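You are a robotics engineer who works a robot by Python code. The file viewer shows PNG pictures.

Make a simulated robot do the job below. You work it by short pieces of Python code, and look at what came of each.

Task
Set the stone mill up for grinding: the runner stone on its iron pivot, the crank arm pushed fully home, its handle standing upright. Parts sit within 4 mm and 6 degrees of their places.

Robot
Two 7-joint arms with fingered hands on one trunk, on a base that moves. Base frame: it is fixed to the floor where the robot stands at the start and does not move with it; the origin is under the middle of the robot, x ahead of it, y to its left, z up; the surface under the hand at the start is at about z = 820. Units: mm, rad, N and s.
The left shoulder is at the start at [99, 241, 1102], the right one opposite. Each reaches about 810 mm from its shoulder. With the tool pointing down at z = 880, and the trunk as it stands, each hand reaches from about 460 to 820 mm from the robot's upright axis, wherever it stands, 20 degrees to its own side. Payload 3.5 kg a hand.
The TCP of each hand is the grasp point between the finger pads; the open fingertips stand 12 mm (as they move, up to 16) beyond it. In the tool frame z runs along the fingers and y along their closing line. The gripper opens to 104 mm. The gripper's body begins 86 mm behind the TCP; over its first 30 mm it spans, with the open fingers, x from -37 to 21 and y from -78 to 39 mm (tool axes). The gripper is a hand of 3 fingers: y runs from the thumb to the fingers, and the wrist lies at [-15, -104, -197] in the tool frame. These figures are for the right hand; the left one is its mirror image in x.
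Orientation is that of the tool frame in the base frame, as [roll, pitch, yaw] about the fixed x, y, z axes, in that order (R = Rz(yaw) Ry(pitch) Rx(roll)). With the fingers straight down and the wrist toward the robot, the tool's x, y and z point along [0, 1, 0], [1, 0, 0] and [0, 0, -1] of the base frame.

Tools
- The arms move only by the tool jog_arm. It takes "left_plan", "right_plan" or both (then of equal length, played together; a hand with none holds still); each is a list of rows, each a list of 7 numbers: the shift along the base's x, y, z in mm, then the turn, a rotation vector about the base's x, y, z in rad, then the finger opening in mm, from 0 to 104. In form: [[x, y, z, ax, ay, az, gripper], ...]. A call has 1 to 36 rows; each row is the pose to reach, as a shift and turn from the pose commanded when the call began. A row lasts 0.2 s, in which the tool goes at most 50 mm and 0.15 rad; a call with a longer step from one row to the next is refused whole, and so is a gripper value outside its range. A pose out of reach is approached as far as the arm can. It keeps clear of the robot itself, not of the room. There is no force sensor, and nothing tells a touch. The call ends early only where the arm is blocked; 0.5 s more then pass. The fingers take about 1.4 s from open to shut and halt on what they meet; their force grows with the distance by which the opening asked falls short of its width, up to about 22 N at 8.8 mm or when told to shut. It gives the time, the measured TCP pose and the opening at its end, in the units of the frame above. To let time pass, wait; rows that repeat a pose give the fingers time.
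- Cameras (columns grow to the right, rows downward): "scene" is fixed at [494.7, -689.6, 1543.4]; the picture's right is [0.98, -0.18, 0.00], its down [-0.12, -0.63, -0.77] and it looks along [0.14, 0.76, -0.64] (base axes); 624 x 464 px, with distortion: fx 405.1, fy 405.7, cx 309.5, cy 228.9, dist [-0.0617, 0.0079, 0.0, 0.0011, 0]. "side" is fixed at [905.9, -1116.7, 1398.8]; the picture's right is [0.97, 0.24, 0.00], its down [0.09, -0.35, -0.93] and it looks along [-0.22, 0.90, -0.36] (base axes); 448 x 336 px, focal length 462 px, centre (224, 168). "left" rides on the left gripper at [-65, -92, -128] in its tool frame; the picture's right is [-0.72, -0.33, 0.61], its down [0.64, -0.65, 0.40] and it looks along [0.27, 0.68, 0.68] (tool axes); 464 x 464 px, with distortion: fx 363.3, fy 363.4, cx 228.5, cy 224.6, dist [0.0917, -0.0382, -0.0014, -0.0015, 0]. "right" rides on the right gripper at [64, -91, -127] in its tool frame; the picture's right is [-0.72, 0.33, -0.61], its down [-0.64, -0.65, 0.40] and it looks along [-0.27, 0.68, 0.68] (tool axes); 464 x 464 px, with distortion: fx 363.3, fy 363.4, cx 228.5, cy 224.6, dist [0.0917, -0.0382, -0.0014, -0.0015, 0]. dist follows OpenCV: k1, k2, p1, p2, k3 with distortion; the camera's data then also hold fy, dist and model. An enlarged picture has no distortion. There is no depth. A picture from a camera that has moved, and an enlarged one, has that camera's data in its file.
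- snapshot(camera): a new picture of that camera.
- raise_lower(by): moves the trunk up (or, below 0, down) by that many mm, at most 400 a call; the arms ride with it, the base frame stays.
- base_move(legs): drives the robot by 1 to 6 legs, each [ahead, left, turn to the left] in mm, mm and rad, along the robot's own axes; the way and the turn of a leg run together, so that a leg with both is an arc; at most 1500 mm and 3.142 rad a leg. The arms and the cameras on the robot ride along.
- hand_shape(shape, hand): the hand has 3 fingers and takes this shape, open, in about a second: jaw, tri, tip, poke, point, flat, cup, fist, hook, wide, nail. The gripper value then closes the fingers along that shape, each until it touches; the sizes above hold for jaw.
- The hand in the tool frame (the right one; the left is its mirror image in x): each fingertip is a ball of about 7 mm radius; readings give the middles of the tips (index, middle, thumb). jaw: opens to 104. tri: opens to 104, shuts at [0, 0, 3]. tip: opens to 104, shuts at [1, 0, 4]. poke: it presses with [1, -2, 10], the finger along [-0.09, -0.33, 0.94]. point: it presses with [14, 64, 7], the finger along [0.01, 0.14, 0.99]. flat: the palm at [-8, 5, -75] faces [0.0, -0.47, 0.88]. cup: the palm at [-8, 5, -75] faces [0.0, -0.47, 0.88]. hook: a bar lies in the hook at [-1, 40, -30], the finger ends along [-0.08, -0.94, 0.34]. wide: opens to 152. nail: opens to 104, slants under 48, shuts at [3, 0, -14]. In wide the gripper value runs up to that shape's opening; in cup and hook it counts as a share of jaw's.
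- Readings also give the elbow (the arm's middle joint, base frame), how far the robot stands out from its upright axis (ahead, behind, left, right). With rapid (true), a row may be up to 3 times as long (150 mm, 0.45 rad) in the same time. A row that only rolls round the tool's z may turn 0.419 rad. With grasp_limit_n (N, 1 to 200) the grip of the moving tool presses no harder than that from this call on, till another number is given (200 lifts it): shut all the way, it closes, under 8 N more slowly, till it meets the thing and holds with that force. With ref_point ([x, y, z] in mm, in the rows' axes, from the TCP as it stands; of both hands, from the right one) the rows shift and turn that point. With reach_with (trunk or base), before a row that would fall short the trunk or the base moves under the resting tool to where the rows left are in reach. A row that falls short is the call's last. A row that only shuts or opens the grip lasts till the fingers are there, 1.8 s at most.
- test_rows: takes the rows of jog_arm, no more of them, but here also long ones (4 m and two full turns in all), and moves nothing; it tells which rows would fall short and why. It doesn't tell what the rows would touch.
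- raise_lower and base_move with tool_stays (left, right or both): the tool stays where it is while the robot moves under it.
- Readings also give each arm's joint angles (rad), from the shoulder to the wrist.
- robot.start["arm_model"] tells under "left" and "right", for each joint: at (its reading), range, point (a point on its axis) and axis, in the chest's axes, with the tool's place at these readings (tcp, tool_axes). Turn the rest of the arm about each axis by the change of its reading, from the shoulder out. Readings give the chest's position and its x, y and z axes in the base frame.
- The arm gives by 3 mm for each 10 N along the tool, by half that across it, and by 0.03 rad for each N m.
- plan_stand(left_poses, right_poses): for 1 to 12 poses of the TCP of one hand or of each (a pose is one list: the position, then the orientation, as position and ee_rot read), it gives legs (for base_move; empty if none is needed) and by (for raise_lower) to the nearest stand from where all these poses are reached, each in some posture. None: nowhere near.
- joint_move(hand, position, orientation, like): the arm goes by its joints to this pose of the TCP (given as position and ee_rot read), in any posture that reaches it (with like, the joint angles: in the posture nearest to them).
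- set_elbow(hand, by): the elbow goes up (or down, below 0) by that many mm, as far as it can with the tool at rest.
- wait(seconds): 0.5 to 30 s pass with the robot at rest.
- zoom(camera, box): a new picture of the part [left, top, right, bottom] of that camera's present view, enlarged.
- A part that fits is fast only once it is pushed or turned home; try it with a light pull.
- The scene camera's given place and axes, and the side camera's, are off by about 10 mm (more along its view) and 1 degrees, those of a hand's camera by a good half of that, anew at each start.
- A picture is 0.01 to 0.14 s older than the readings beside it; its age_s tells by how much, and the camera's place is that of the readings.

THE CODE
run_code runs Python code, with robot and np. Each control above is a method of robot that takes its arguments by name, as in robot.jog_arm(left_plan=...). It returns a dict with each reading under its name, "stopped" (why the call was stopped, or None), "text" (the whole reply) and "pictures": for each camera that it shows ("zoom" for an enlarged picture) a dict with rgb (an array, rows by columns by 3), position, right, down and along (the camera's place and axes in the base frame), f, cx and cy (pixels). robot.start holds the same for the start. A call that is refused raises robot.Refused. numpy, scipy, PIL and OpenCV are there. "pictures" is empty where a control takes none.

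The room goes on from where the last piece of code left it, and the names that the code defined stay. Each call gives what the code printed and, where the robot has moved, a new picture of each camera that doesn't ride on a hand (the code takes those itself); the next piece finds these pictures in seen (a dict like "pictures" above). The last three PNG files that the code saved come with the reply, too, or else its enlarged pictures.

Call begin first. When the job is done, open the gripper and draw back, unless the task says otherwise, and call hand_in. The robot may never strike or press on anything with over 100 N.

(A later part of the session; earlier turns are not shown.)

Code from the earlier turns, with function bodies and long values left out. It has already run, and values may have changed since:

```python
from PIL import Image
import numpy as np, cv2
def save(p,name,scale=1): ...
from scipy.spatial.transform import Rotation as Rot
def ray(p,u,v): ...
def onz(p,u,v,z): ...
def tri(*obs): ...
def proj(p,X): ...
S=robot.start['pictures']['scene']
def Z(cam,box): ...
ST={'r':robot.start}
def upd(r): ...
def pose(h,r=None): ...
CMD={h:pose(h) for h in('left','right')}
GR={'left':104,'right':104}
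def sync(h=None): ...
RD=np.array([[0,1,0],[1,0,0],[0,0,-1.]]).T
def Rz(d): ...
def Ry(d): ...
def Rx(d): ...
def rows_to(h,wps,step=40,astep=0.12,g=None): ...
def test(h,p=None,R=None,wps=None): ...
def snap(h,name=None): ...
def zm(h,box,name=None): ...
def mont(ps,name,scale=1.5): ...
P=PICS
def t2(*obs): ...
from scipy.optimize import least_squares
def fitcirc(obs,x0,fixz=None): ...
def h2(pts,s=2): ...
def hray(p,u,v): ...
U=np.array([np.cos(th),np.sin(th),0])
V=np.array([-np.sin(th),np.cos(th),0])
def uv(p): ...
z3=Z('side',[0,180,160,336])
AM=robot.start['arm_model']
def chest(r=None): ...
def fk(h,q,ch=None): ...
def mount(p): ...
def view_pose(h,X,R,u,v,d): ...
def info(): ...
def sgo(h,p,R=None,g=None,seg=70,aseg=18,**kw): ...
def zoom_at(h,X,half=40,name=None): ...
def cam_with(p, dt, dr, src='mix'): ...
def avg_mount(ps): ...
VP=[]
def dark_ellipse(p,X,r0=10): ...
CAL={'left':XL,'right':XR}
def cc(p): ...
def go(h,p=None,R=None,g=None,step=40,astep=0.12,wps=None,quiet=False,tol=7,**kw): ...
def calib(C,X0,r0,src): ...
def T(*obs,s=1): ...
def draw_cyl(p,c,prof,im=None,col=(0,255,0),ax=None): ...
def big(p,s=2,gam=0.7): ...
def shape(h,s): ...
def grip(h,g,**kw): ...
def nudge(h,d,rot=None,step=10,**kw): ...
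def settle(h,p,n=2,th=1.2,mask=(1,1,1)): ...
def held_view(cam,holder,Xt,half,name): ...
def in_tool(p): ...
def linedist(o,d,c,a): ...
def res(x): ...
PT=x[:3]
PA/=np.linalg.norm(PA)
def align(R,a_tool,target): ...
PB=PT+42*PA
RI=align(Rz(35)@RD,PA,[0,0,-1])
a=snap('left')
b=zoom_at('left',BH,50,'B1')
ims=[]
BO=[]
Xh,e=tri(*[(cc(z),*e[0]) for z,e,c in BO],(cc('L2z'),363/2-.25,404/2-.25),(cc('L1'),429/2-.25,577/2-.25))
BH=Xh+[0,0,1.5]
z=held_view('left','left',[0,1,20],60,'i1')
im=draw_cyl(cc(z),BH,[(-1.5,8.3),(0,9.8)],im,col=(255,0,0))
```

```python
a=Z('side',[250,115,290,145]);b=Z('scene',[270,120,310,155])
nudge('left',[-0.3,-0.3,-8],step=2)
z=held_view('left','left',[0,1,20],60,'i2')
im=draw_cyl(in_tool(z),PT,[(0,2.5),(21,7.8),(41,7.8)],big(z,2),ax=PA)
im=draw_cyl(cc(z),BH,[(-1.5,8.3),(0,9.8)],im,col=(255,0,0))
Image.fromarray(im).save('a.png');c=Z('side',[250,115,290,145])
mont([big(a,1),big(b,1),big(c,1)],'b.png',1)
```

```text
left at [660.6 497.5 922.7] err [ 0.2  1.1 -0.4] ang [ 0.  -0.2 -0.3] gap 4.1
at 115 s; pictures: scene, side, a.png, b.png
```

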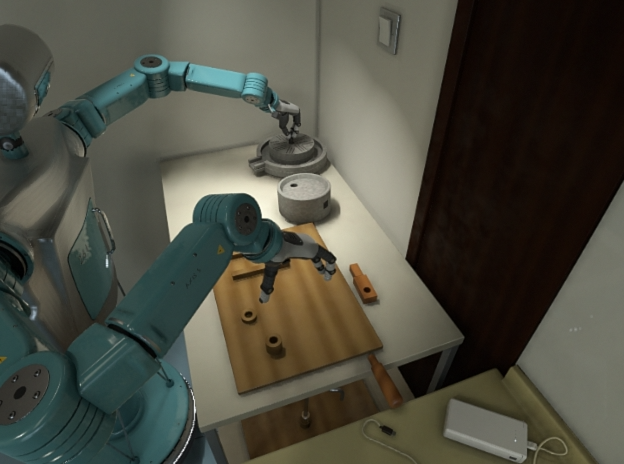

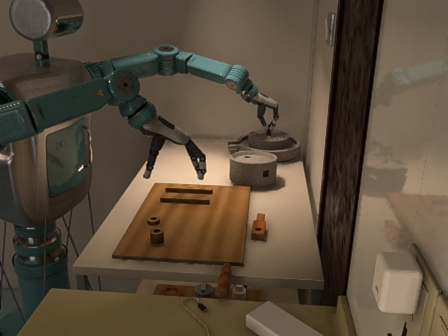

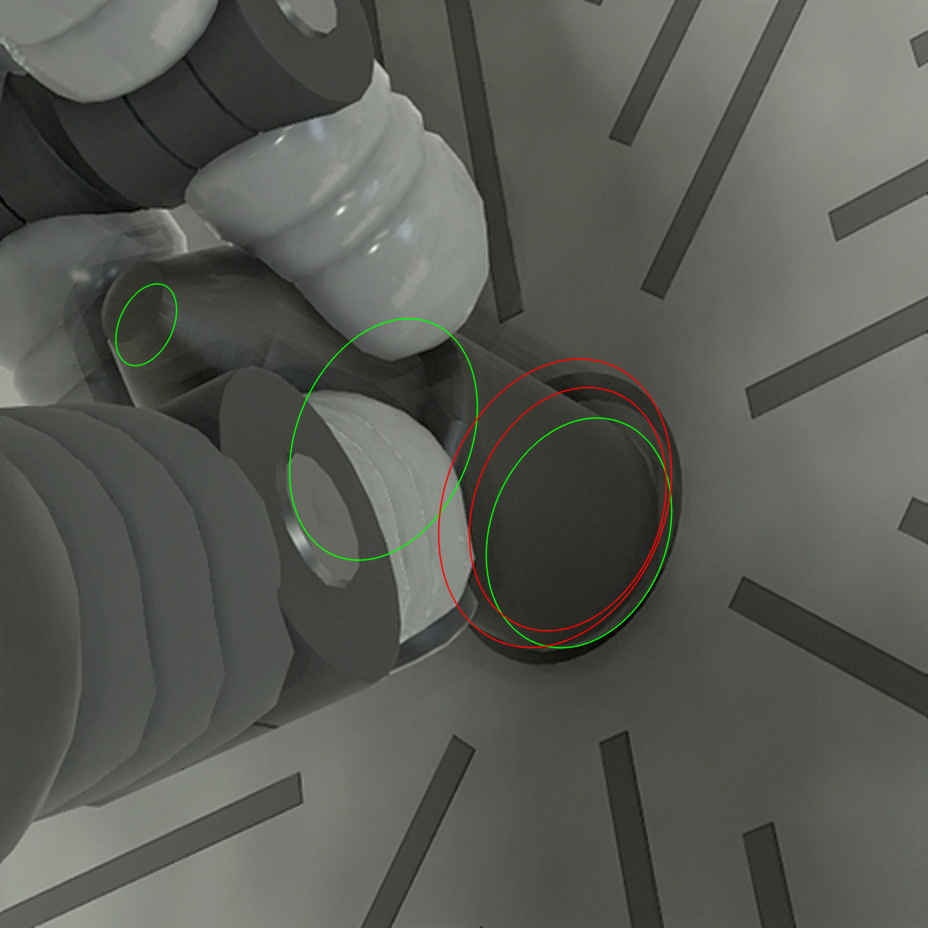

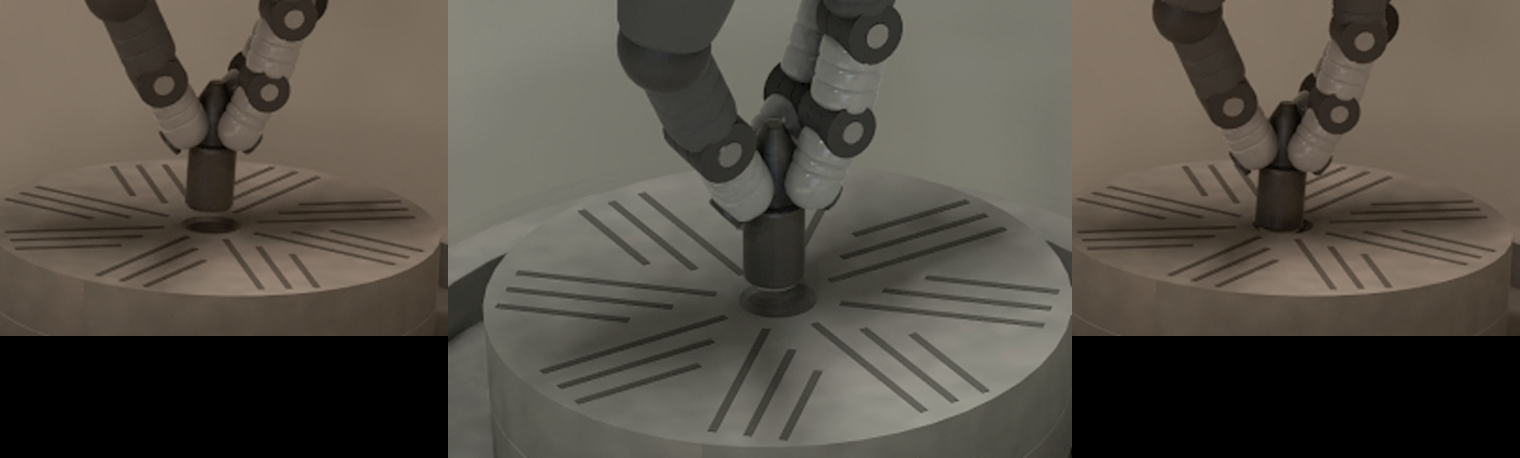

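```python
nudge('left',[1.2,0.6,0],step=2)
nudge('left',[0,0,-8],step=2)
z=held_view('left','left',[0,1,20],60,'i3')
im=draw_cyl(in_tool(z),PT,[(0,2.5),(21,7.8),(41,7.8)],big(z,1),ax=PA)
a=Z('side',[250,115,290,145]);b=Z('scene',[270,120,310,155])
mont([im,big(a,1),big(b,1)],'b.png',1)
```

```text
left at [662.1 497.7 924.4] err [0.5 0.7 1.3] ang [ 0.  -0.2 -0.3] gap 4.1
left at [662.7 497.4 914. ] err [ 1.1  0.4 -1.1] ang [ 0.  -0.2 -0.3] gap 4.1
at 117 s; pictures: scene, side, b.png
```

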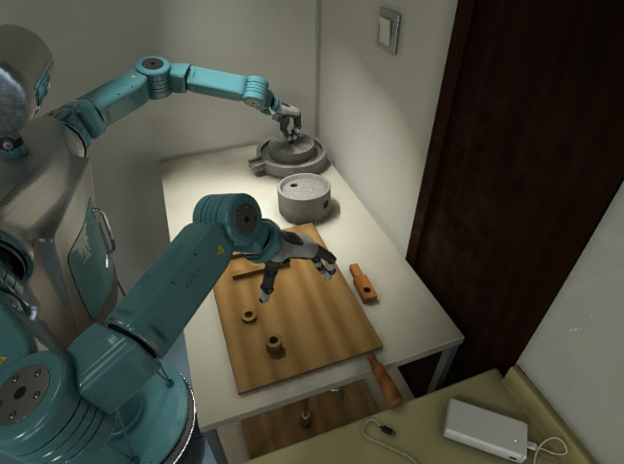

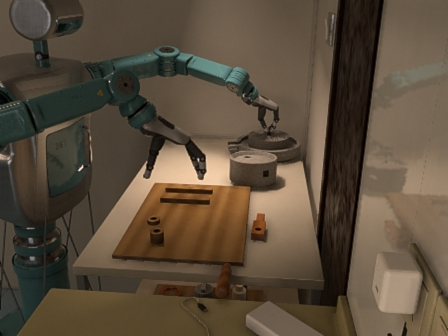

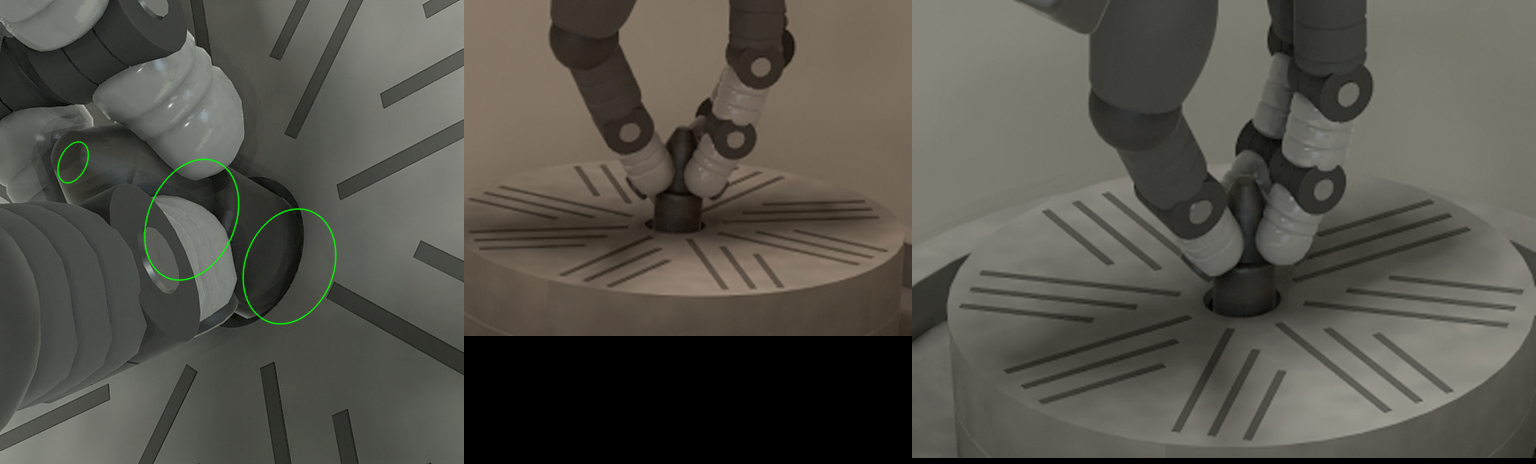

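```python
nudge('left',[-0.3,0,-8],step=2)
a=Z('side',[250,115,290,145])
grip('left',30)
nudge('left',[0,0,35],step=10)
b=Z('side',[250,115,290,145]);z=zoom_at('left',[663,500,900],45,'i4')
mont([big(a,1),big(b,1),big(z,1)],'b.png',1)
```

```text
left at [661.8 497.5 906.8] err [ 0.5  0.5 -0.3] ang [ 0.  -0.2 -0.3] gap 3.2
grip 30 30.4 [[-8.5, 22.1, 4.4], [7.9, 21.9, 4.3], [0.9, -22.2, 3.3]] [661.7 497.3 906.9]
left at [660.5 497.5 940.3] err [-0.8  0.5 -1.8] ang [ 0.  -0.2 -0.3] gap 29.0
at 121 s; pictures: scene, side, b.png
```

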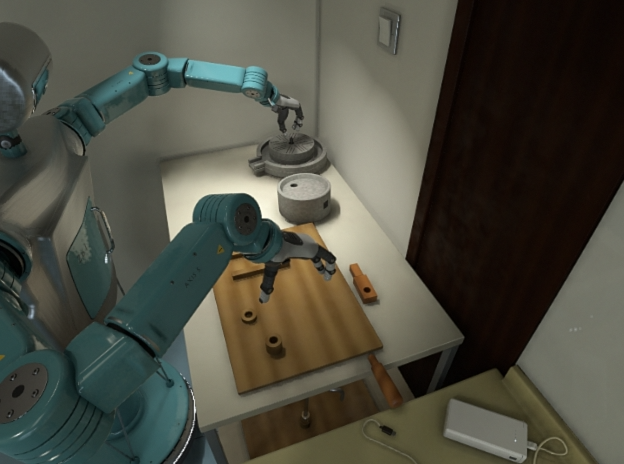

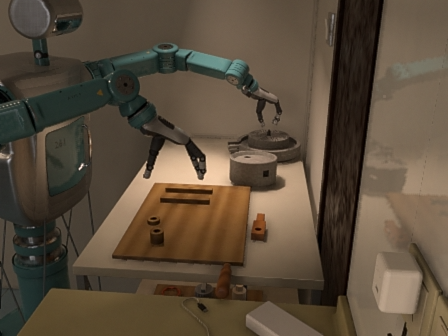

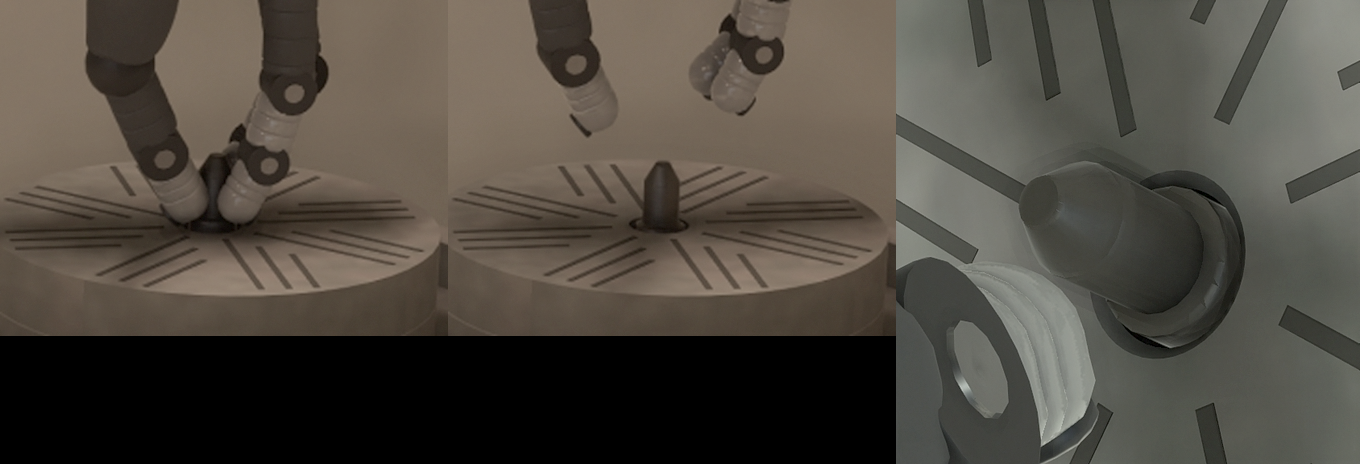

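```python
TP=np.array([663,500,913.])
ims=[big(P['i4'],1)]
for nm,yaw,pit,u,v,d in (('i5',75,0,330,200,270),('i6',40,10,400,330,240)):
    R=Rz(yaw)@Ry(pit)@RD;p=view_pose('left',TP,R,u,v,d);print(p,test('left',p,R))
    sgo('left',p,R,seg=80);upd(robot.wait(seconds=0.5));ims.append(big(zoom_at('left',TP-[0,0,8],38,nm),1));print(uv(ST['r']['left_elbow']))
mont(ims,'a.png',1)
```

```text
[586.6 444.4 997.6] every row is in reach
left fingertips at the last pose, as now bent (base frame): [[601.0, 464.0, 993.0], [585.0, 468.0, 993.0], [581.0, 422.0, 994.0]]
left at [587.2 443.9 997.6] err [ 0.6 -0.5  0. ] ang [ 0.2 -0.2 -0. ] gap 29.0
[358.1 407.3]
[ 664.5  556.1 1007.3] left hand would fall short: row 1 (row 1: the arm is stretched; short by 7.0 mm and 0.035 rad; the last pose is in reach with the trunk moved by -100.0 mm; with reach_with the robot looks for a place from which the rows are in reach)
left fingertips at the last pose, as now bent (base frame): [[687.0, 563.0, 999.0], [676.0, 576.0, 999.0], [647.0, 541.0, 1008.0]]
left at [ 660.1  551.9 1006.5] err [-4.4 -4.2 -0.8] ang [ 0.2 -0.5  2.1] gap 29.0
[410.3 324.4]
at 127 s; pictures: scene, side, a.png
```

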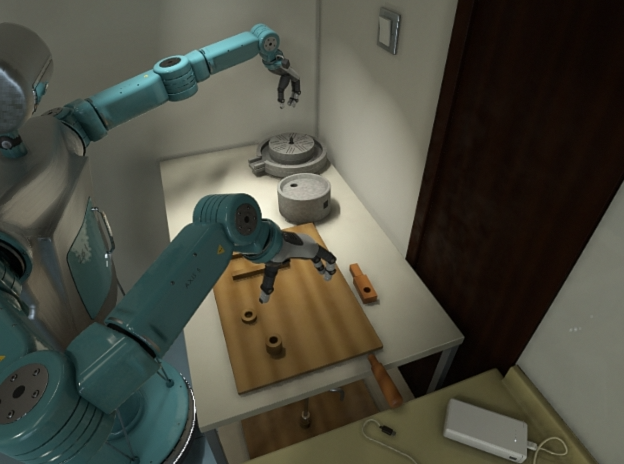

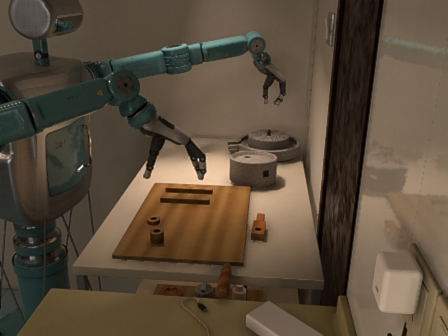

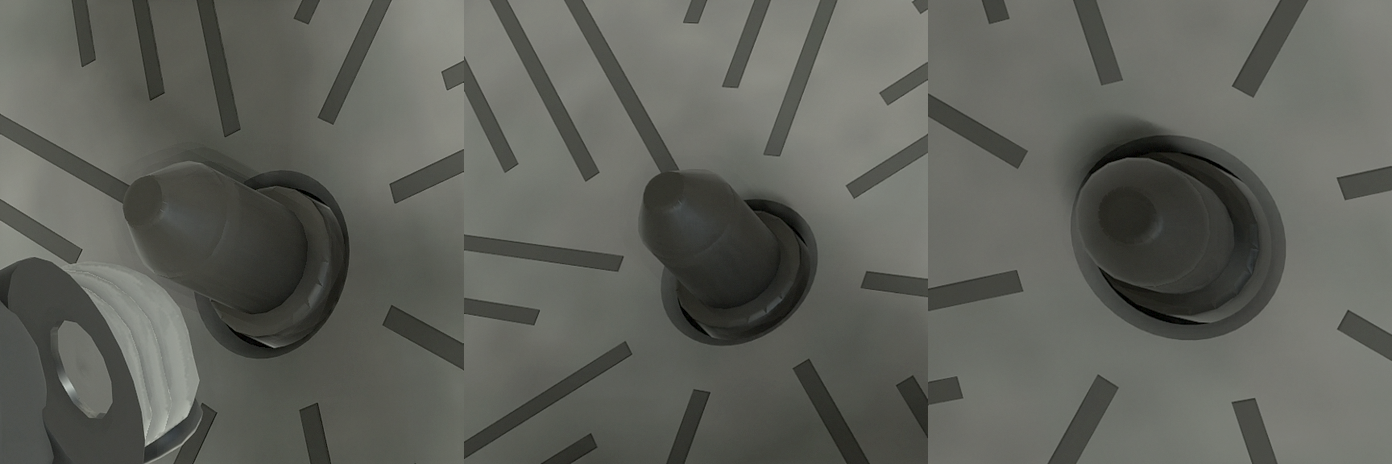

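```python
print('tip',T(('i4',143,201),('i5',663-464,191),('i6',1128-928,215)))
print('mouth',T(('i4',272,264),('i5',739-464,272),('i6',1178-928,238)))
RC=np.array([660,231,898.])
go('left',[620,480,1010],Rz(35)@RD)
ims=[]
for nm,yaw,pit,u,v,d in (('r1',10,0,350,250,300),('r2',-5,-25,340,150,340)):
    R=Rz(yaw)@Ry(pit)@RD;p=view_pose('left',RC-[0,0,20],R,u,v,d);print(p,test('left',p,R))
    VP.append((p,R))
p,R=VP[-2];sgo('left',p,R,seg=80);upd(robot.wait(seconds=0.5));a=zoom_at('left',RC-[0,0,20],112,'r1');info()
save(a,'a.png',2)
save(Z('side',[222,145,290,196]),'b.png',2)
```

```text
tip (array([663.3, 501.2, 913.2]), [0.4, 0.3, 0.1])
mouth (array([663. , 500.5, 892.4]), [0.4, 0.4, 0.1])
LARGE ERROR [-4.7 -5.8 -0.1] [ 0.1 -0.8  1.7]
left at [ 615.3  474.2 1009.9] err [-4.7 -5.8 -0.1] ang [ 0.1 -0.8  1.7] gap 29.0
[ 594.5  265.3 1008.1] every row is in reach
left fingertips at the last pose, as now bent (base frame): [[614.0, 255.0, 1003.0], [610.0, 272.0, 1003.0], [568.0, 255.0, 1004.0]]
[493.1 338.1 929.4] every row is in reach
left fingertips at the last pose, as now bent (base frame): [[510.0, 322.0, 934.0], [511.0, 339.0, 934.0], [470.0, 333.0, 916.0]]
LARGE ERROR [-5.  -5.4 -0.7] [ 0.2 -0.9  2. ]
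LARGE ERROR [-5.9 -7.1  0.9] [-0.2 -0.7  1.7]
LARGE ERROR [-5.4 -5.7  1.3] [-0.1 -0.6  1.7]
left at [ 589.1  259.6 1009.4] err [-5.4 -5.7  1.3] ang [-0.1 -0.6  1.7] gap 29.0
left tcp [ 589.3  259.9 1009.4] elbow [290.9, 457.8, 1182.4] uv [358.9 406.7] wrist uv [515.5 174.9] [549.  176.3] q [2.114, 0.901, -1.716, 1.836, 1.203, -1.354, 1.183]
right tcp [ 560.7 -221.4 1010.1] elbow [282.0, -474.6, 1155.7] uv [ 204.3 -512.9] wrist uv [ 420.  -340.8] [ 452.3 -334.7] q [1.984, 0.974, -1.532, 1.892, 1.382, -1.199, 0.627]
base [1.3, 0.3, -0.0] out [648.0, 240.0, 527.0, 539.0] chest [74.1, -0.7, 1120.9] [-215.0, 539.0]
at 132 s; pictures: scene, side, a.png, b.png
```

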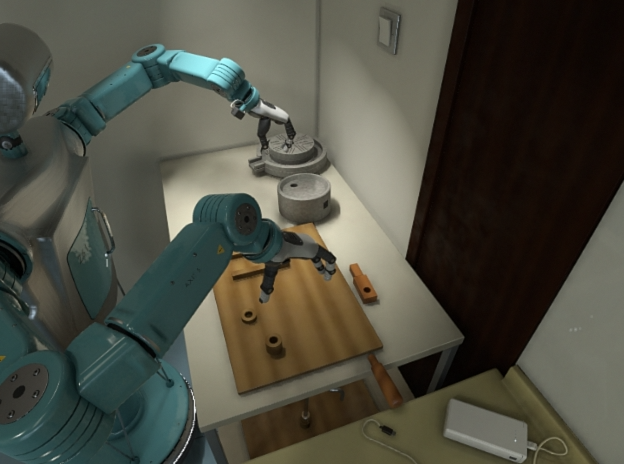

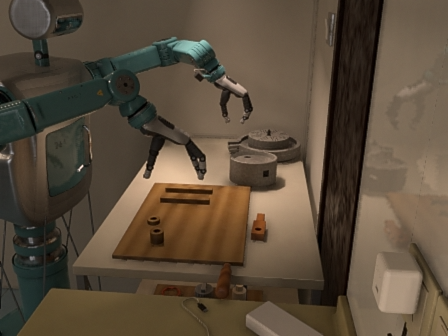

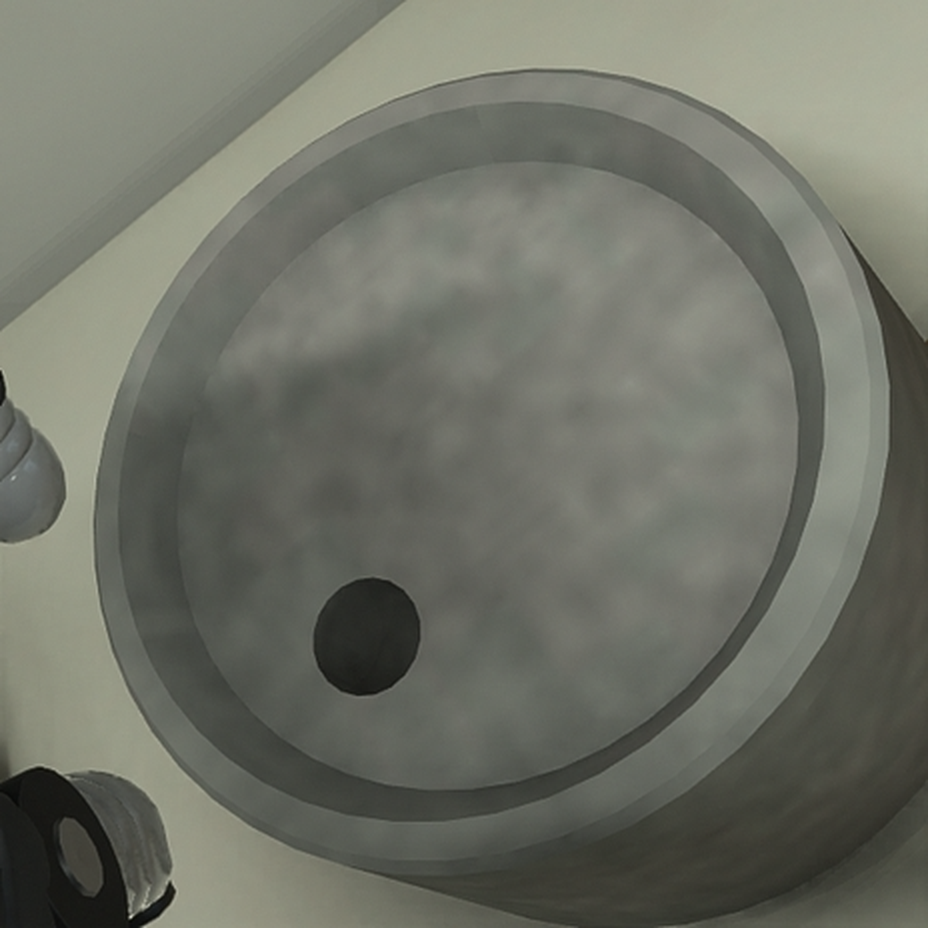

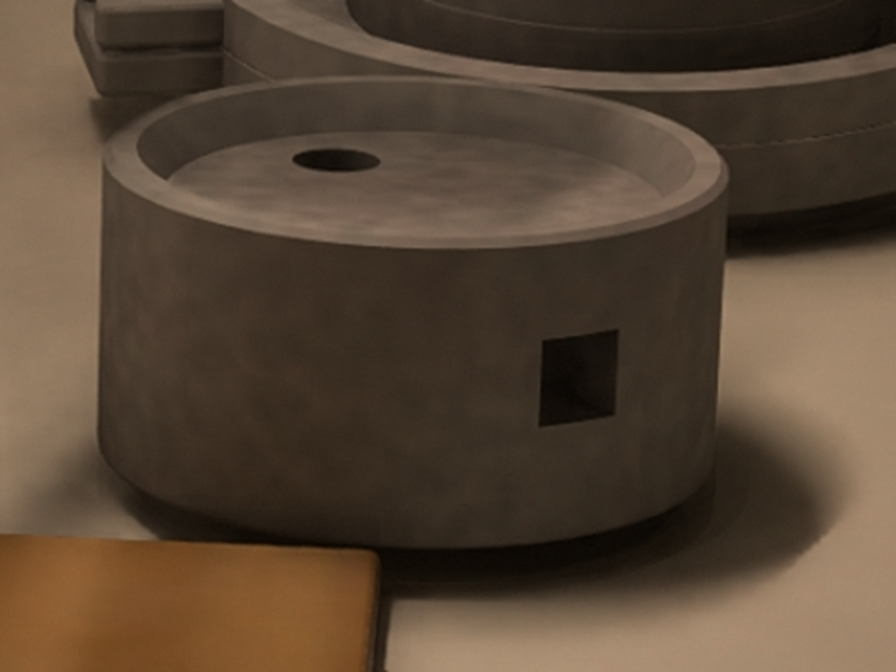

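```python
sync('left');PIVM=np.array([663.1,500.8,892.3])
def go(h,p=None,R=None,g=None,step=40,astep=0.12,wps=None,quiet=False,contact=False,**kw):
    wps=wps or [(p,R,g)]
    rows,end,gg=rows_to(h,wps,step,astep)
    if len(rows)>36: raise ValueError('too many rows %d'%len(rows))
    r=upd(robot.jog_arm(**{h+'_plan':rows},**kw))
    GR[h]=gg
    pm,Rm=pose(h)
    e=pm-end[0];ea=np.degrees(Rot.from_matrix(Rm@end[1].T).as_rotvec())
    CMD[h]=end
    if r.get('stopped'): sync(h); print(r['text'])
    elif not contact and (np.linalg.norm(e)>5.5 or np.linalg.norm(ea)>1.3): print('FELL SHORT? resync',e,ea); sync(h); r['stopped']='short'
    if not quiet: print(h,'at',pm,'err',e,'ang',ea,'gap',r[h+'_finger_gap'])
    return r
q=cc('r1')
fl=fitcirc([(q,h2([(178,510),(530,162),(798,420),(450,789),(290,255),(730,225),(700,680),(260,710)]))],[660,230,887.6,60],fixz=887.6);print('floor',fl)
c0=fl[0][:2]
def fitrz(obs,c,z0,r0):
    s=least_squares(lambda x:np.array([np.linalg.norm(onz(p,u,v,x[0])[:2]-c)-x[1] for p,pts in obs for u,v in pts]),[z0,r0]);return s.x,np.abs(s.fun).max()
print('inner top',fitrz([(q,h2([(119,510),(520,101),(825,410),(430,821),(770,220),(200,740)]))],c0,898,67))
print('outer top',fitrz([(q,h2([(871,410),(420,860),(540,72),(97,520)]))],c0,898,72))
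print('outer',fitrz([(q,h2([(889,410),(440,876),(94,520),(540,68),(790,692)]))],c0,896,75))
print('bottom',fitrz([(q,h2([(650,927),(800,880),(927,785)])),(cc('L4'),h2([(745,668),(914,500),(890,585)])),(cc('L3'),h2([(765,518),(850,500),(915,455)]))],c0,825,75))
print('M1',[onz(cc('M1'),u/1.5,v/1.5,825) for u,v in((225,383),(100,362),(310,366))])
```

```text
floor (array([659.4, 230.7, 887.6,  60.7]), np.float64(2.3879401433730365))
inner top (array([898.6,  67.5]), np.float64(2.95303806316619))
outer top (array([898.1,  73.4]), np.float64(2.689216386233852))
outer (array([896.5,  75.3]), np.float64(2.899564366891113))
bottom (array([831.1,  76.8]), np.float64(2.1194686410402))
M1 [array([701.8, 171.6, 825. ]), array([677.3, 162.9, 825. ]), array([720.8, 186.6, 825. ])]
at 132 s; pictures: none, as the robot has not moved
```

```python
im=draw_cyl(q,[*c0,0],[(887.6,60.7),(898.6,67.5),(896.5,75.3),(831,75.3)],big(P['r1'],2,1))
Image.fromarray(im).save('a.png')
print('board corner',T(('M1',55/1.5,352/1.5),('L4',890/2,425/2),('R3',12/2,226/2)))
```

```text
board corner (array([665.7, 152.1, 831.3]), [0.2, 0.2, 0.4])
at 132 s; pictures: a.png
```

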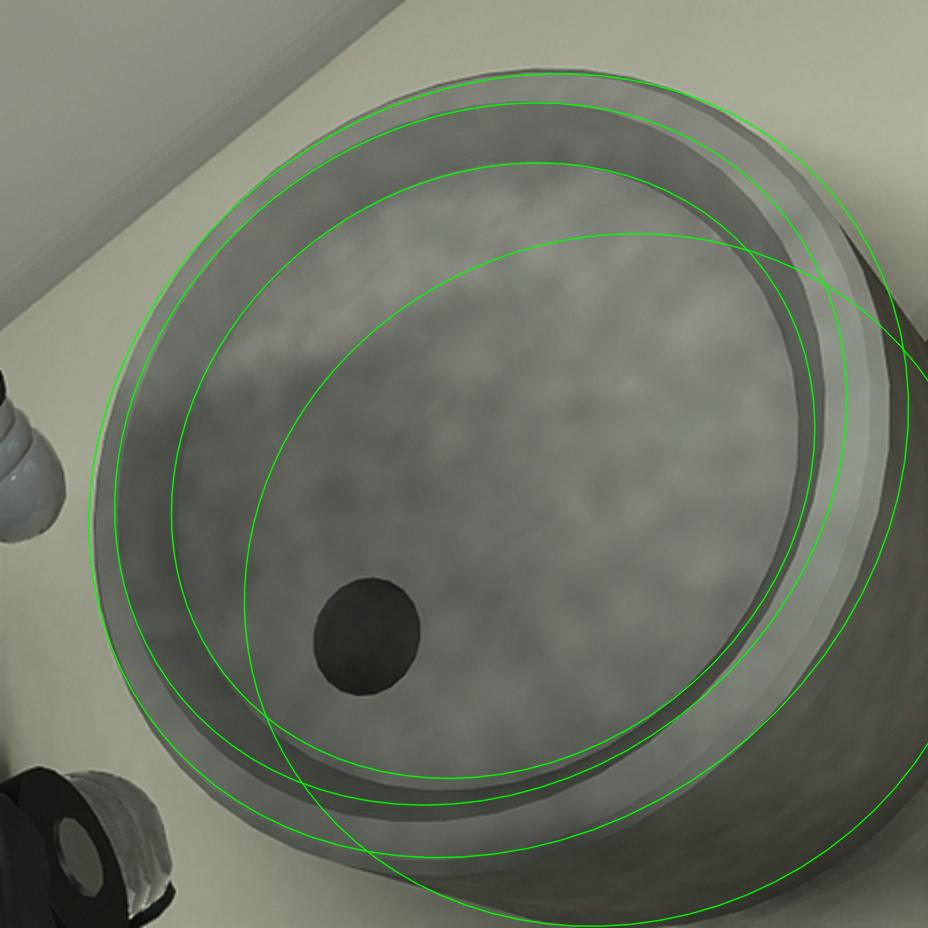

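```python
def onplane(p,u,v,c,n):
    o,d=ray(p,u,v);return o+d*((c-o)@n)/(d@n)
obs={'floor':[(q,h2([(178,510),(530,162),(798,420),(450,789),(290,255),(730,225),(700,680),(260,710)])),
              (cc('L4'),h2([(556,490),(705,342),(821,445),(660,604)])),(cc('L3'),h2([(603,360),(780,201),(870,280)]))],
     'inner':[(q,h2([(119,510),(520,101),(825,410),(430,821),(770,220),(200,740)])),(cc('L4'),h2([(533,490),(712,316),(831,440),(655,617)])),(cc('L3'),h2([(582,360),(790,174),(882,265),(685,450)]))],
     'otop':[(q,h2([(871,410),(420,860),(540,72),(97,520)]))],
     'outer':[(q,h2([(889,410),(440,876),(94,520),(540,68),(790,692)])),(cc('L4'),h2([(523,490),(720,301),(859,430),(660,639)])),(cc('L3'),h2([(570,360),(792,159),(912,255),(680,471)]))],
     'bottom':[(q,h2([(650,927),(800,880),(927,785)])),(cc('L4'),h2([(745,668),(914,500),(890,585)])),(cc('L3'),h2([(765,518),(850,500)])),(cc('M1'),h2([(225,383),(100,362),(310,366)],1.5))]}
def res(x):
    c=x[:3];n=np.array([x[3],x[4],1]);n/=np.linalg.norm(n)
    pr={'floor':(x[5],x[6]),'inner':(0,x[7]),'otop':(0,x[8]),'outer':(x[9],x[10]),'bottom':(x[11],x[10])}
    out=[]
    for k,(h,r_) in pr.items():
        for p,pts in obs[k]:
            for u,v in pts: out.append(np.linalg.norm(onplane(p,u,v,c+n*h,n)-c-n*h)-r_)
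    out.append((FH2-c)@n-x[5])
    return np.array(out)
FH2=CAL['left'][6:9]
s=least_squares(res,[659,231,898,0,0,-11,60,67,73,-2,75,-70]);x=s.x;print(x,np.degrees(x[3:5]),np.abs(s.fun).max(),s.fun.std())
RC=x[:3];RN=np.array([x[3],x[4],1]);RN/=np.linalg.norm(RN);RPROF=[(x[5],x[6]),(0,x[7]),(0,x[8]),(x[9],x[10]),(x[11],x[10])]
Image.fromarray(draw_cyl(q,RC,RPROF,big(P['r1'],2,1),ax=RN)).save('a.png')
```

```text
[657.1 232.8 901.6  -0.    0.1 -10.9  60.   66.6  72.5  -2.   74.7 -75.9] [-2.   4.5] 2.2384292440277918 0.8914934430566318
at 132 s; pictures: a.png
```

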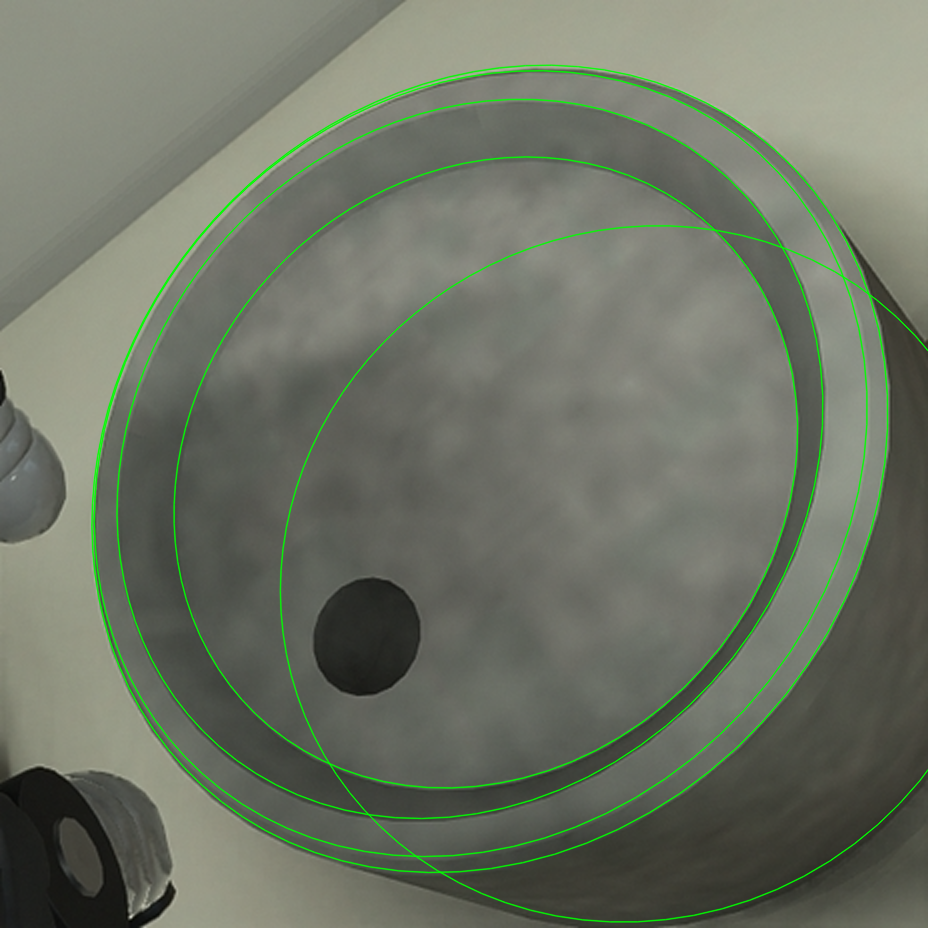

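```python
sgo('left',[640,232,1000],Rz(10)@RD)
r=shape('left','wide');a=Z('side',[170,40,300,160])
grip('left',152);b=Z('side',[170,40,300,160])
grip('left',128);c=Z('side',[170,40,300,160])
mont([big(a,1),big(b,1),big(c,1)],'a.png',1)
for z in (150,250,350,450): print(z,uv(onz(z3,458/1.5,322/1.5,z)),uv(onz(S,216,432,z)),uv(onz(S,228,463,z)))
```

```text
left at [640.4 231.7 998. ] err [ 0.4 -0.3 -2. ] ang [ 0.4  0.2 -0.2] gap 29.0
wide 148.3 [[-6.2, 79.7, -11.9], [10.8, 80.5, -11.1], [1.2, -82.6, -14.2]]
grip 152 151.7 [[-5.8, 81.5, -14.1], [10.7, 82.7, -12.8], [0.2, -82.6, -14.8]] [640.4 232.  998. ]
grip 128 126.7 [[-6.2, 70.5, -4.4], [11.3, 71.2, -2.9], [-0.1, -71.0, -4.9]] [640.4 231.9 997.9]
150 [189.5 501.6] [279.3 -87.6] [ 298.4 -199.7]
250 [232.  361.8] [ 286.5 -135.8] [ 304.3 -239.8]
350 [274.5 221.9] [ 293.8 -183.9] [ 310.2 -279.9]
450 [317.   82.1] [ 301.1 -232.1] [ 316.1 -320. ]
at 136 s; pictures: scene, side, a.png
```

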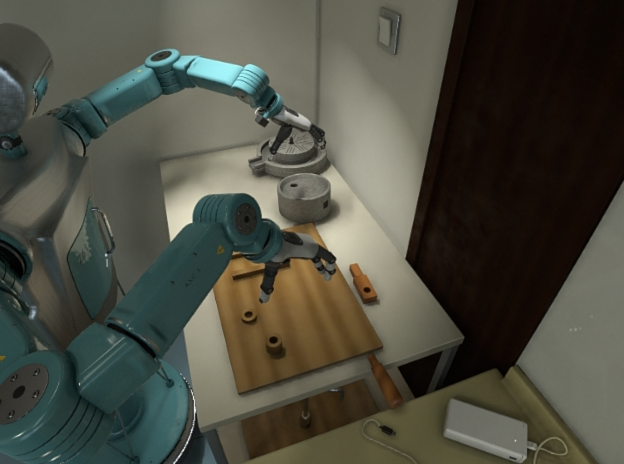

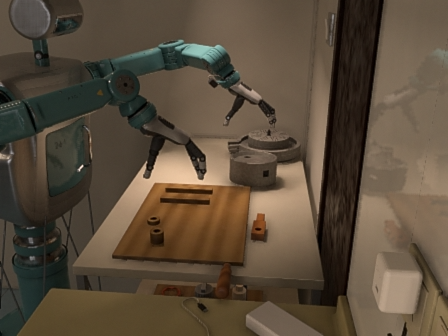

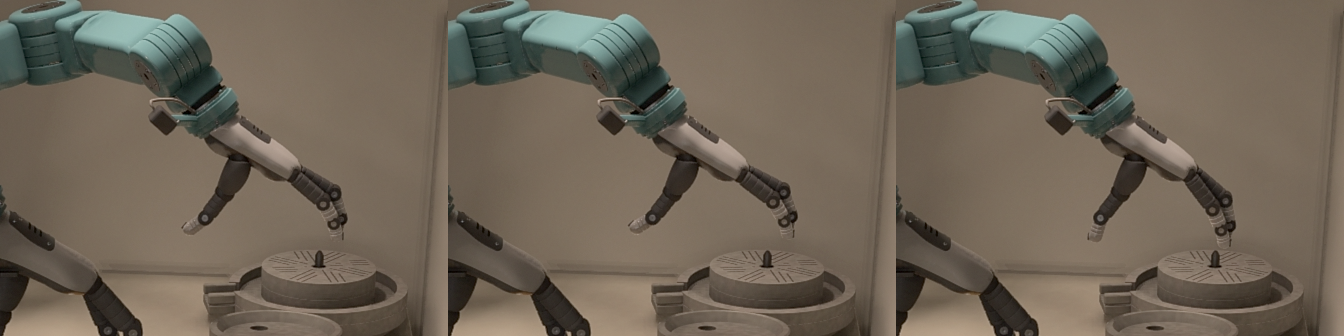

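```python
shape('left','jaw');grip('left',104)
print(ST['r']['chest position'],ST['r']['chest axes'])
def chest_at(xb,yb,psi,cx=79,cz=1106,pitch=12.8):
    Rb=Rz(psi);return np.array([xb,yb,0])+Rb@np.array([cx,0,cz]),Rb@Ry(pitch)
def ik(h,p,R,ch,q0,elb=None,w=0.0):
    lo,hi=np.array(AM[h]['range']).T
    def res(q):
        pp,RR,pts=fk(h,q,ch)
        out=list(pp-p)+list(Rot.from_matrix(RR@R.T).as_rotvec()*300)
        out+=list((q-q0)*0.3)
        if elb is not None: out+=list(w*(pts[3]-elb))
        return np.array(out)
    s=least_squares(res,np.clip(q0,lo+1e-3,hi-1e-3),bounds=(lo,hi),max_nfev=60)
    pp,RR,pts=fk(h,s.x,ch)
    return s.x,np.linalg.norm(s.fun[:6]),pts
def cradle(c,phi,lat=58,roll=30,depth=18,n=None):
    # c: centre of the rim's top; tips' middles lie at lat to each side, depth under the rim
    F=Rz(phi) if n is None else align(Rz(phi),np.array([0,0,1.]),n)
    out={}
    for h,sg in(('left',1),('right',-1)):
        R=F@Rx(-sg*roll)@RD
        tipc=np.array(c)+F@np.array([0,sg*lat,-depth])
        out[h]=(tipc-R@np.array([sg*1.0,0,3.0]),R)
    return out
MC_TOP=PIVM+[0,0,76]
C=cradle(MC_TOP,35);print(C['left'][1][:,2],C['right'][1][:,2])
qL=np.array(ST['r']['left_joint angles']);qR=np.array(ST['r']['right_joint angles'])
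import time;t0=time.time()
for ub,vb,psi in((0,0,25),(30,60,25),(30,60,35),(30,100,30),(30,100,40),(30,140,30),(30,140,20)):
    b=ub*U+vb*V;ch=chest_at(b[0],b[1],psi)
    for phi in(35,):
        C=cradle(MC_TOP+[0,0,30],phi);o=[]
        for h,q0 in(('left',qL),('right',qR)):
            q,e,pts=ik(h,*C[h],ch,q0)
            o.append('%s e%.0f d%.0f elbow v%.0f z%.0f wrist v%.0f q%s'%(h,e,np.linalg.norm(pts[5]-pts[1]),uv(pts[3])[1],pts[3][2],uv(pts[5])[1],q))
        print((ub,vb,psi,phi),' | '.join(o))
print(time.time()-t0)
```

```text
jaw 94.8 [[-5.9, 59.0, 2.0], [9.9, 59.3, 3.1], [-0.6, -59.0, 1.1]]
grip 104 101.1 [[-5.9, 59.0, 2.0], [11.8, 59.2, 3.9], [-0.8, -59.6, 1.2]] [640.4 231.9 997.9]
[74.1, -0.7, 1120.9] [[0.9786, 0.0, -0.2057], [0.0, 1.0, 0.0], [0.2057, 0.0, 0.9786]]
[ 0.3 -0.4 -0.9] [-0.3  0.4 -0.9]
(0, 0, 25, 35) left e5 d583 elbow v381 z1124 wrist v495 q[ 1.8  0.2 -1.3  0.2  1.7 -0.9  0.2] | right e84 d583 elbow v-25 z1115 wrist v141 q[ 1.8 -0.3 -1.3  0.2  1.5 -0.7  0.4]
(30, 60, 25, 35) left e0 d539 elbow v516 z1113 wrist v498 q[ 1.8  0.5 -1.5  1.   1.5 -0.9  0.8] | right e34 d583 elbow v21 z1121 wrist v173 q[ 1.8 -0.2 -1.2  0.2  1.5 -0.9  0.3]
(30, 60, 35, 35) left e0 d582 elbow v430 z1120 wrist v498 q[ 1.8  0.  -1.3  0.3  1.6 -0.9  0.4] | right e0 d579 elbow v18 z1117 wrist v192 q[ 1.8  0.1 -1.3  0.4  1.6 -0.9  0.4]
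(30, 100, 30, 35) left e0 d549 elbow v527 z1115 wrist v498 q[ 1.8  0.3 -1.5  0.9  1.4 -0.9  0.9] | right e0 d581 elbow v36 z1118 wrist v192 q[ 1.8  0.  -1.3  0.4  1.6 -0.9  0.3]
(30, 100, 40, 35) left e9 d583 elbow v429 z1124 wrist v495 q[ 1.9 -0.2 -1.4  0.2  1.7 -0.9  0.4] | right e0 d538 elbow v-24 z1109 wrist v192 q[ 1.8  0.5 -1.4  1.   1.5 -0.9  0.7]
(30, 140, 30, 35) left e0 d540 elbow v559 z1118 wrist v498 q[ 1.8  0.3 -1.5  1.   1.4 -0.9  1. ] | right e0 d562 elbow v9 z1109 wrist v192 q[ 1.8  0.3 -1.3  0.7  1.6 -0.9  0.5]
(30, 140, 20, 35) left e0 d497 elbow v598 z1122 wrist v498 q[ 1.9  0.6 -1.5  1.3  1.3 -0.9  1.2] | right e20 d583 elbow v58 z1123 wrist v183 q[ 1.8 -0.2 -1.1  0.2  1.6 -0.9  0.2]
6.643027067184448
at 138 s; pictures: scene, side
```

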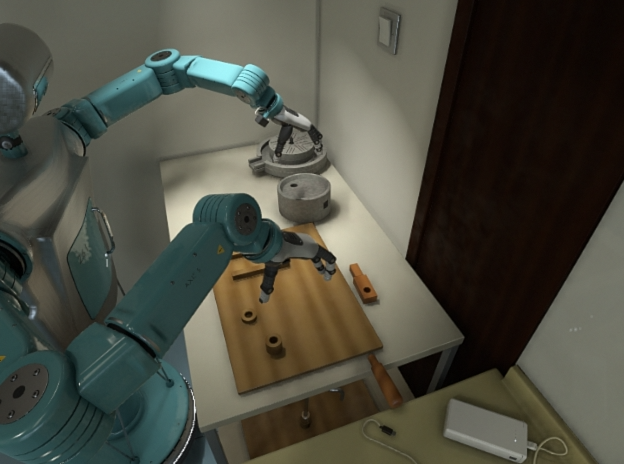

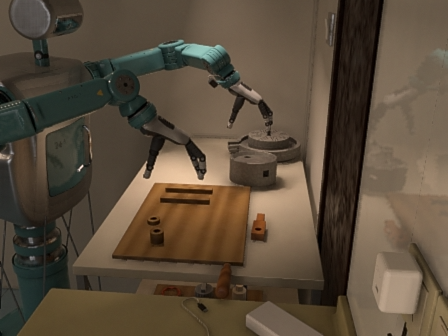

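```python
go('left',[640,232,1030],Rz(10)@RD)
ims=[];SH={}
box=[205,50,295,125]
for s_,gs in(('flat',[]),('cup',[70,40]),('hook',[])):
    r=shape('left',s_);z=Z('side',box);z['holder']=pose('left');SH[s_]=z;ims.append(big(z,1))
    for g in gs:
        grip('left',g);z=Z('side',box);z['holder']=pose('left');SH[s_+str(g)]=z;ims.append(big(z,1))
mont(ims[:3],'a.png',1);mont(ims[3:],'b.png',1)
```

```text
left at [ 639.9  231.9 1028.3] err [-0.1 -0.1 -1.7] ang [ 0.2  0.  -0.2] gap 101.1
flat 0.0 [[-11.2, 93.3, -19.6], [11.2, 103.0, -15.7], [-49.7, 52.0, -44.4]]
cup 60.0 [[-19.0, 98.3, -26.8], [9.9, 108.9, -22.3], [-52.6, 42.5, -36.3]]
grip 70 45.8 [[-18.0, 89.9, -18.2], [10.3, 99.8, -12.5], [-52.7, 40.8, -35.0]] [ 640.1  232.1 1028.3]
grip 40 30.8 [[-16.0, 79.4, -8.9], [10.6, 86.8, -1.8], [-53.3, 40.3, -34.8]] [ 640.1  232.1 1028.3]
hook 39.8 [[-7.8, 34.3, -17.5], [10.2, 38.0, -9.3], [-48.2, 50.2, -43.9]]
at 147 s; pictures: scene, side, a.png, b.png
```

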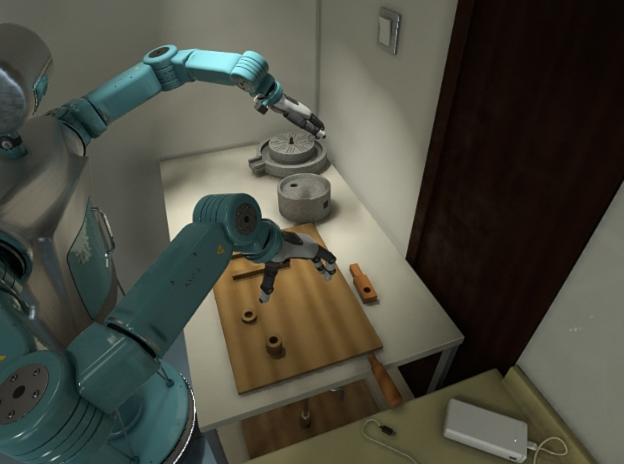

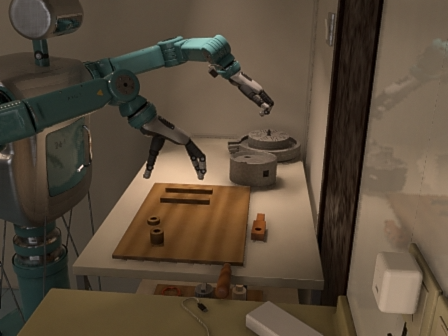

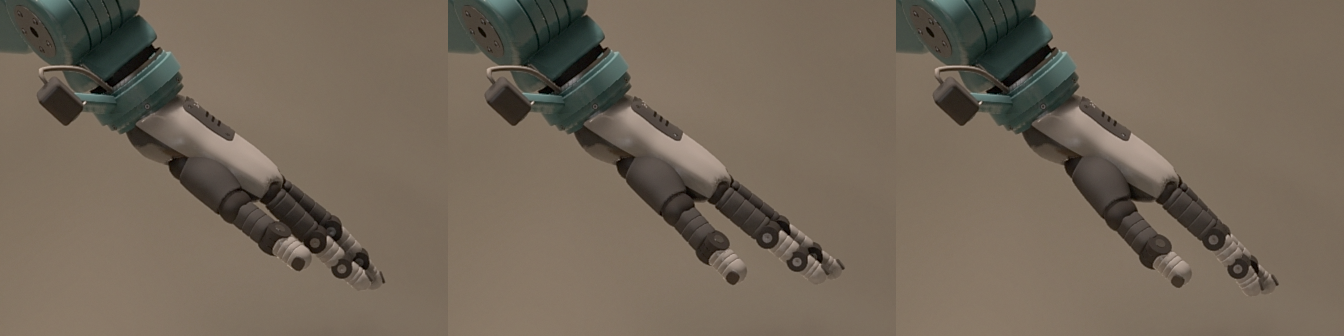

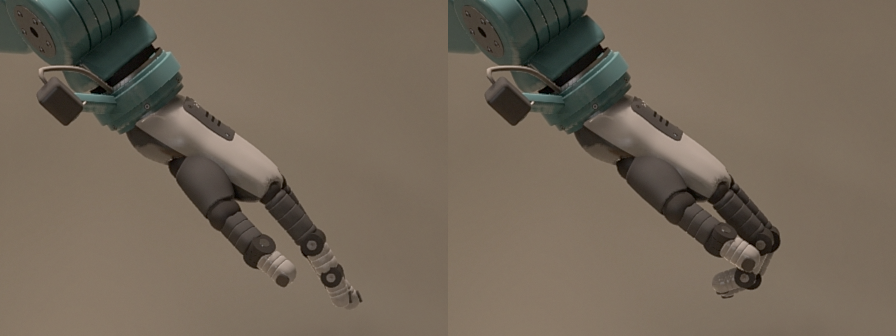

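```python
PN=np.array([0,-0.47,0.88]);PN/=np.linalg.norm(PN);PAL=np.array([0,PN[2],-PN[1]])
def palms(c,phi,beta=15,lat=75,depth=15,n=None,along=0,roll=0):
    F=Rz(phi) if n is None else align(Rz(phi),np.array([0,0,1.]),n)
    out={}
    for h,sg in(('left',1),('right',-1)):
        G=F@Rx(-sg*roll)@Ry(beta)
        a=G[:,0];nn=-sg*G[:,1];x=np.cross(a,nn)
        R=np.array([x,a,nn]).T@np.array([[1,0,0],PAL,PN])
        pc=np.array(c)+F@np.array([0,sg*lat,-depth])
        out[h]=(pc-R@(np.array([8*sg,5,-75.])+along*PAL),R)
    return out
def postures(h,p,R,ch,n=14,seed=0):
    rng=np.random.default_rng(seed);lo,hi=np.array(AM[h]['range']).T;sols=[]
    for i in range(n):
        q,e,pts=ik(h,p,R,ch,rng.uniform(lo*0.7,hi*0.7))
        if e<2: sols.append((q,pts))
    return sols
b=20*U+20*V;ch=chest_at(b[0],b[1],33)
for nm,C in(('mill',palms(MC_TOP+[0,0,30],30)),('pick',palms(RC,30,n=RN))):
    for h in('left','right'):
        print(nm,h,C[h][0])
        for q,pts in postures(h,*C[h],ch,8): print('   d%.0f elbow'%np.linalg.norm(pts[5]-pts[1]),uv(pts[3]),round(pts[3][2]),'wrist',uv(pts[5]),round(pts[5][2]),q)
```

```text
mill left [687.5 522.4 983. ]
   d569 elbow [268.5 430.3] 1043 wrist [545.5 459.4] 1016 [ 1.6  0.2 -1.3  0.6  1.8 -0.2  1.2]
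   d569 elbow [277.1 382.7] 997 wrist [545.5 459.4] 1016 [ 1.3 -0.  -0.2  0.6 -2.2  0.5 -2.2]
   d569 elbow [311.1 328.9] 1096 wrist [545.5 459.4] 1016 [ 1.8 -0.3  2.3  0.6 -0.5 -0.7 -0.2]
   d569 elbow [273.2 396.5] 1001 wrist [545.5 459.4] 1016 [ 1.4  0.  -0.5  0.6  1.1 -0.5  1.1]
   d569 elbow [269.1 415.6] 1016 wrist [545.5 459.4] 1016 [ 1.4  0.1 -0.9  0.6 -1.8  0.3 -2. ]
   d569 elbow [275.3 388.7] 998 wrist [545.5 459.4] 1016 [ 1.4  0.  -0.3  0.6 -2.2  0.5 -2.1]
   d569 elbow [268.9 417.4] 1018 wrist [545.6 459.4] 1016 [ 1.5  0.1 -0.9  0.6 -1.8  0.3 -1.9]
   d569 elbow [268.1 426.2] 1032 wrist [545.5 459.4] 1016 [ 1.5  0.2 -1.2  0.6 -1.6  0.2 -1.9]
mill right [694.  511.2 983. ]
   d578 elbow [447.5  11.1] 1030 wrist [639.6 214.3] 1016 [ 1.5 -0.1 -0.9  0.5  0.5 -0.3  2. ]
   d578 elbow [427.1  32. ] 1018 wrist [639.5 214.4] 1016 [ 1.4 -0.3 -0.1  0.5 -2.9  0.3 -1.8]
   d578 elbow [441.9  16.3] 1024 wrist [639.6 214.3] 1016 [ 1.4 -0.2 -0.6  0.5  0.5 -0.3  1.8]
   d578 elbow [446.1  12.3] 1028 wrist [639.5 214.3] 1016 [ 1.5 -0.1 -0.8  0.5 -2.6  0.3 -1.2]
   d578 elbow [435.2  23. ] 1020 wrist [639.5 214.3] 1016 [ 1.4 -0.2 -0.4  0.5 -2.8  0.3 -1.6]
   d578 elbow [450.8   8.4] 1034 wrist [639.5 214.3] 1016 [ 1.5 -0.1 -1.   0.5 -2.6  0.3 -1.1]
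   d578 elbow [450.7   8.4] 1034 wrist [639.5 214.3] 1016 [ 1.5 -0.1 -1.   0.5 -2.6  0.3 -1.1]
pick left [682.1 253.2 885.5]
   d528 elbow [265.  347.6] 949 wrist [497.4 196.7] 910 [ 1.2 -0.  -1.4  1.1  2.8  0.6  0. ]
   d528 elbow [222.9 246. ] 887 wrist [497.4 196.7] 910 [ 0.8 -0.4 -0.5  1.1 -0.2 -0.4  2. ]
   d528 elbow [281.3 357.4] 986 wrist [497.4 196.7] 910 [ 1.4 -0.  -1.7  1.1 -0.3 -0.6 -2.8]
pick right [688.5 242.  886.6]
   d434 elbow [ 406.1 -253.6] 893 wrist [591.2 -47.4] 932 [ 0.7  0.6 -0.5  1.7  0.6 -0.5  1.8]
   d434 elbow [334.2 -98.2] 833 wrist [591.1 -47.3] 932 [ 0.6 -0.   0.2  1.7 -2.5  1.  -2.2]
   d434 elbow [433.2  37.7] 1147 wrist [591.2 -47.5] 932 [ 2.  -0.3  2.6  1.7 -0.3 -1.3 -0.8]
   d434 elbow [ 415.3 -263.7] 907 wrist [591.2 -47.4] 932 [ 0.8  0.7 -0.6  1.7  0.5 -0.5  2. ]
   d434 elbow [ 416.2 -264.7] 908 wrist [591.2 -47.4] 932 [ 0.8  0.7 -0.6  1.7 -2.7  0.5 -1.1]
   d434 elbow [ 375.5 -207.8] 854 wrist [591.1 -47.4] 932 [ 0.6  0.4 -0.2  1.7 -2.5  0.7 -1.7]
   d434 elbow [ 395.1 -239.6] 877 wrist [591.1 -47.4] 932 [ 0.7  0.6 -0.4  1.7 -2.5  0.6 -1.4]
   d434 elbow [ 490.2 -266.1] 1075 wrist [591.1 -47.3] 932 [ 1.7  0.9 -2.1  1.7 -0.5 -0.5 -2.5]
at 147 s; pictures: none, as the robot has not moved
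```

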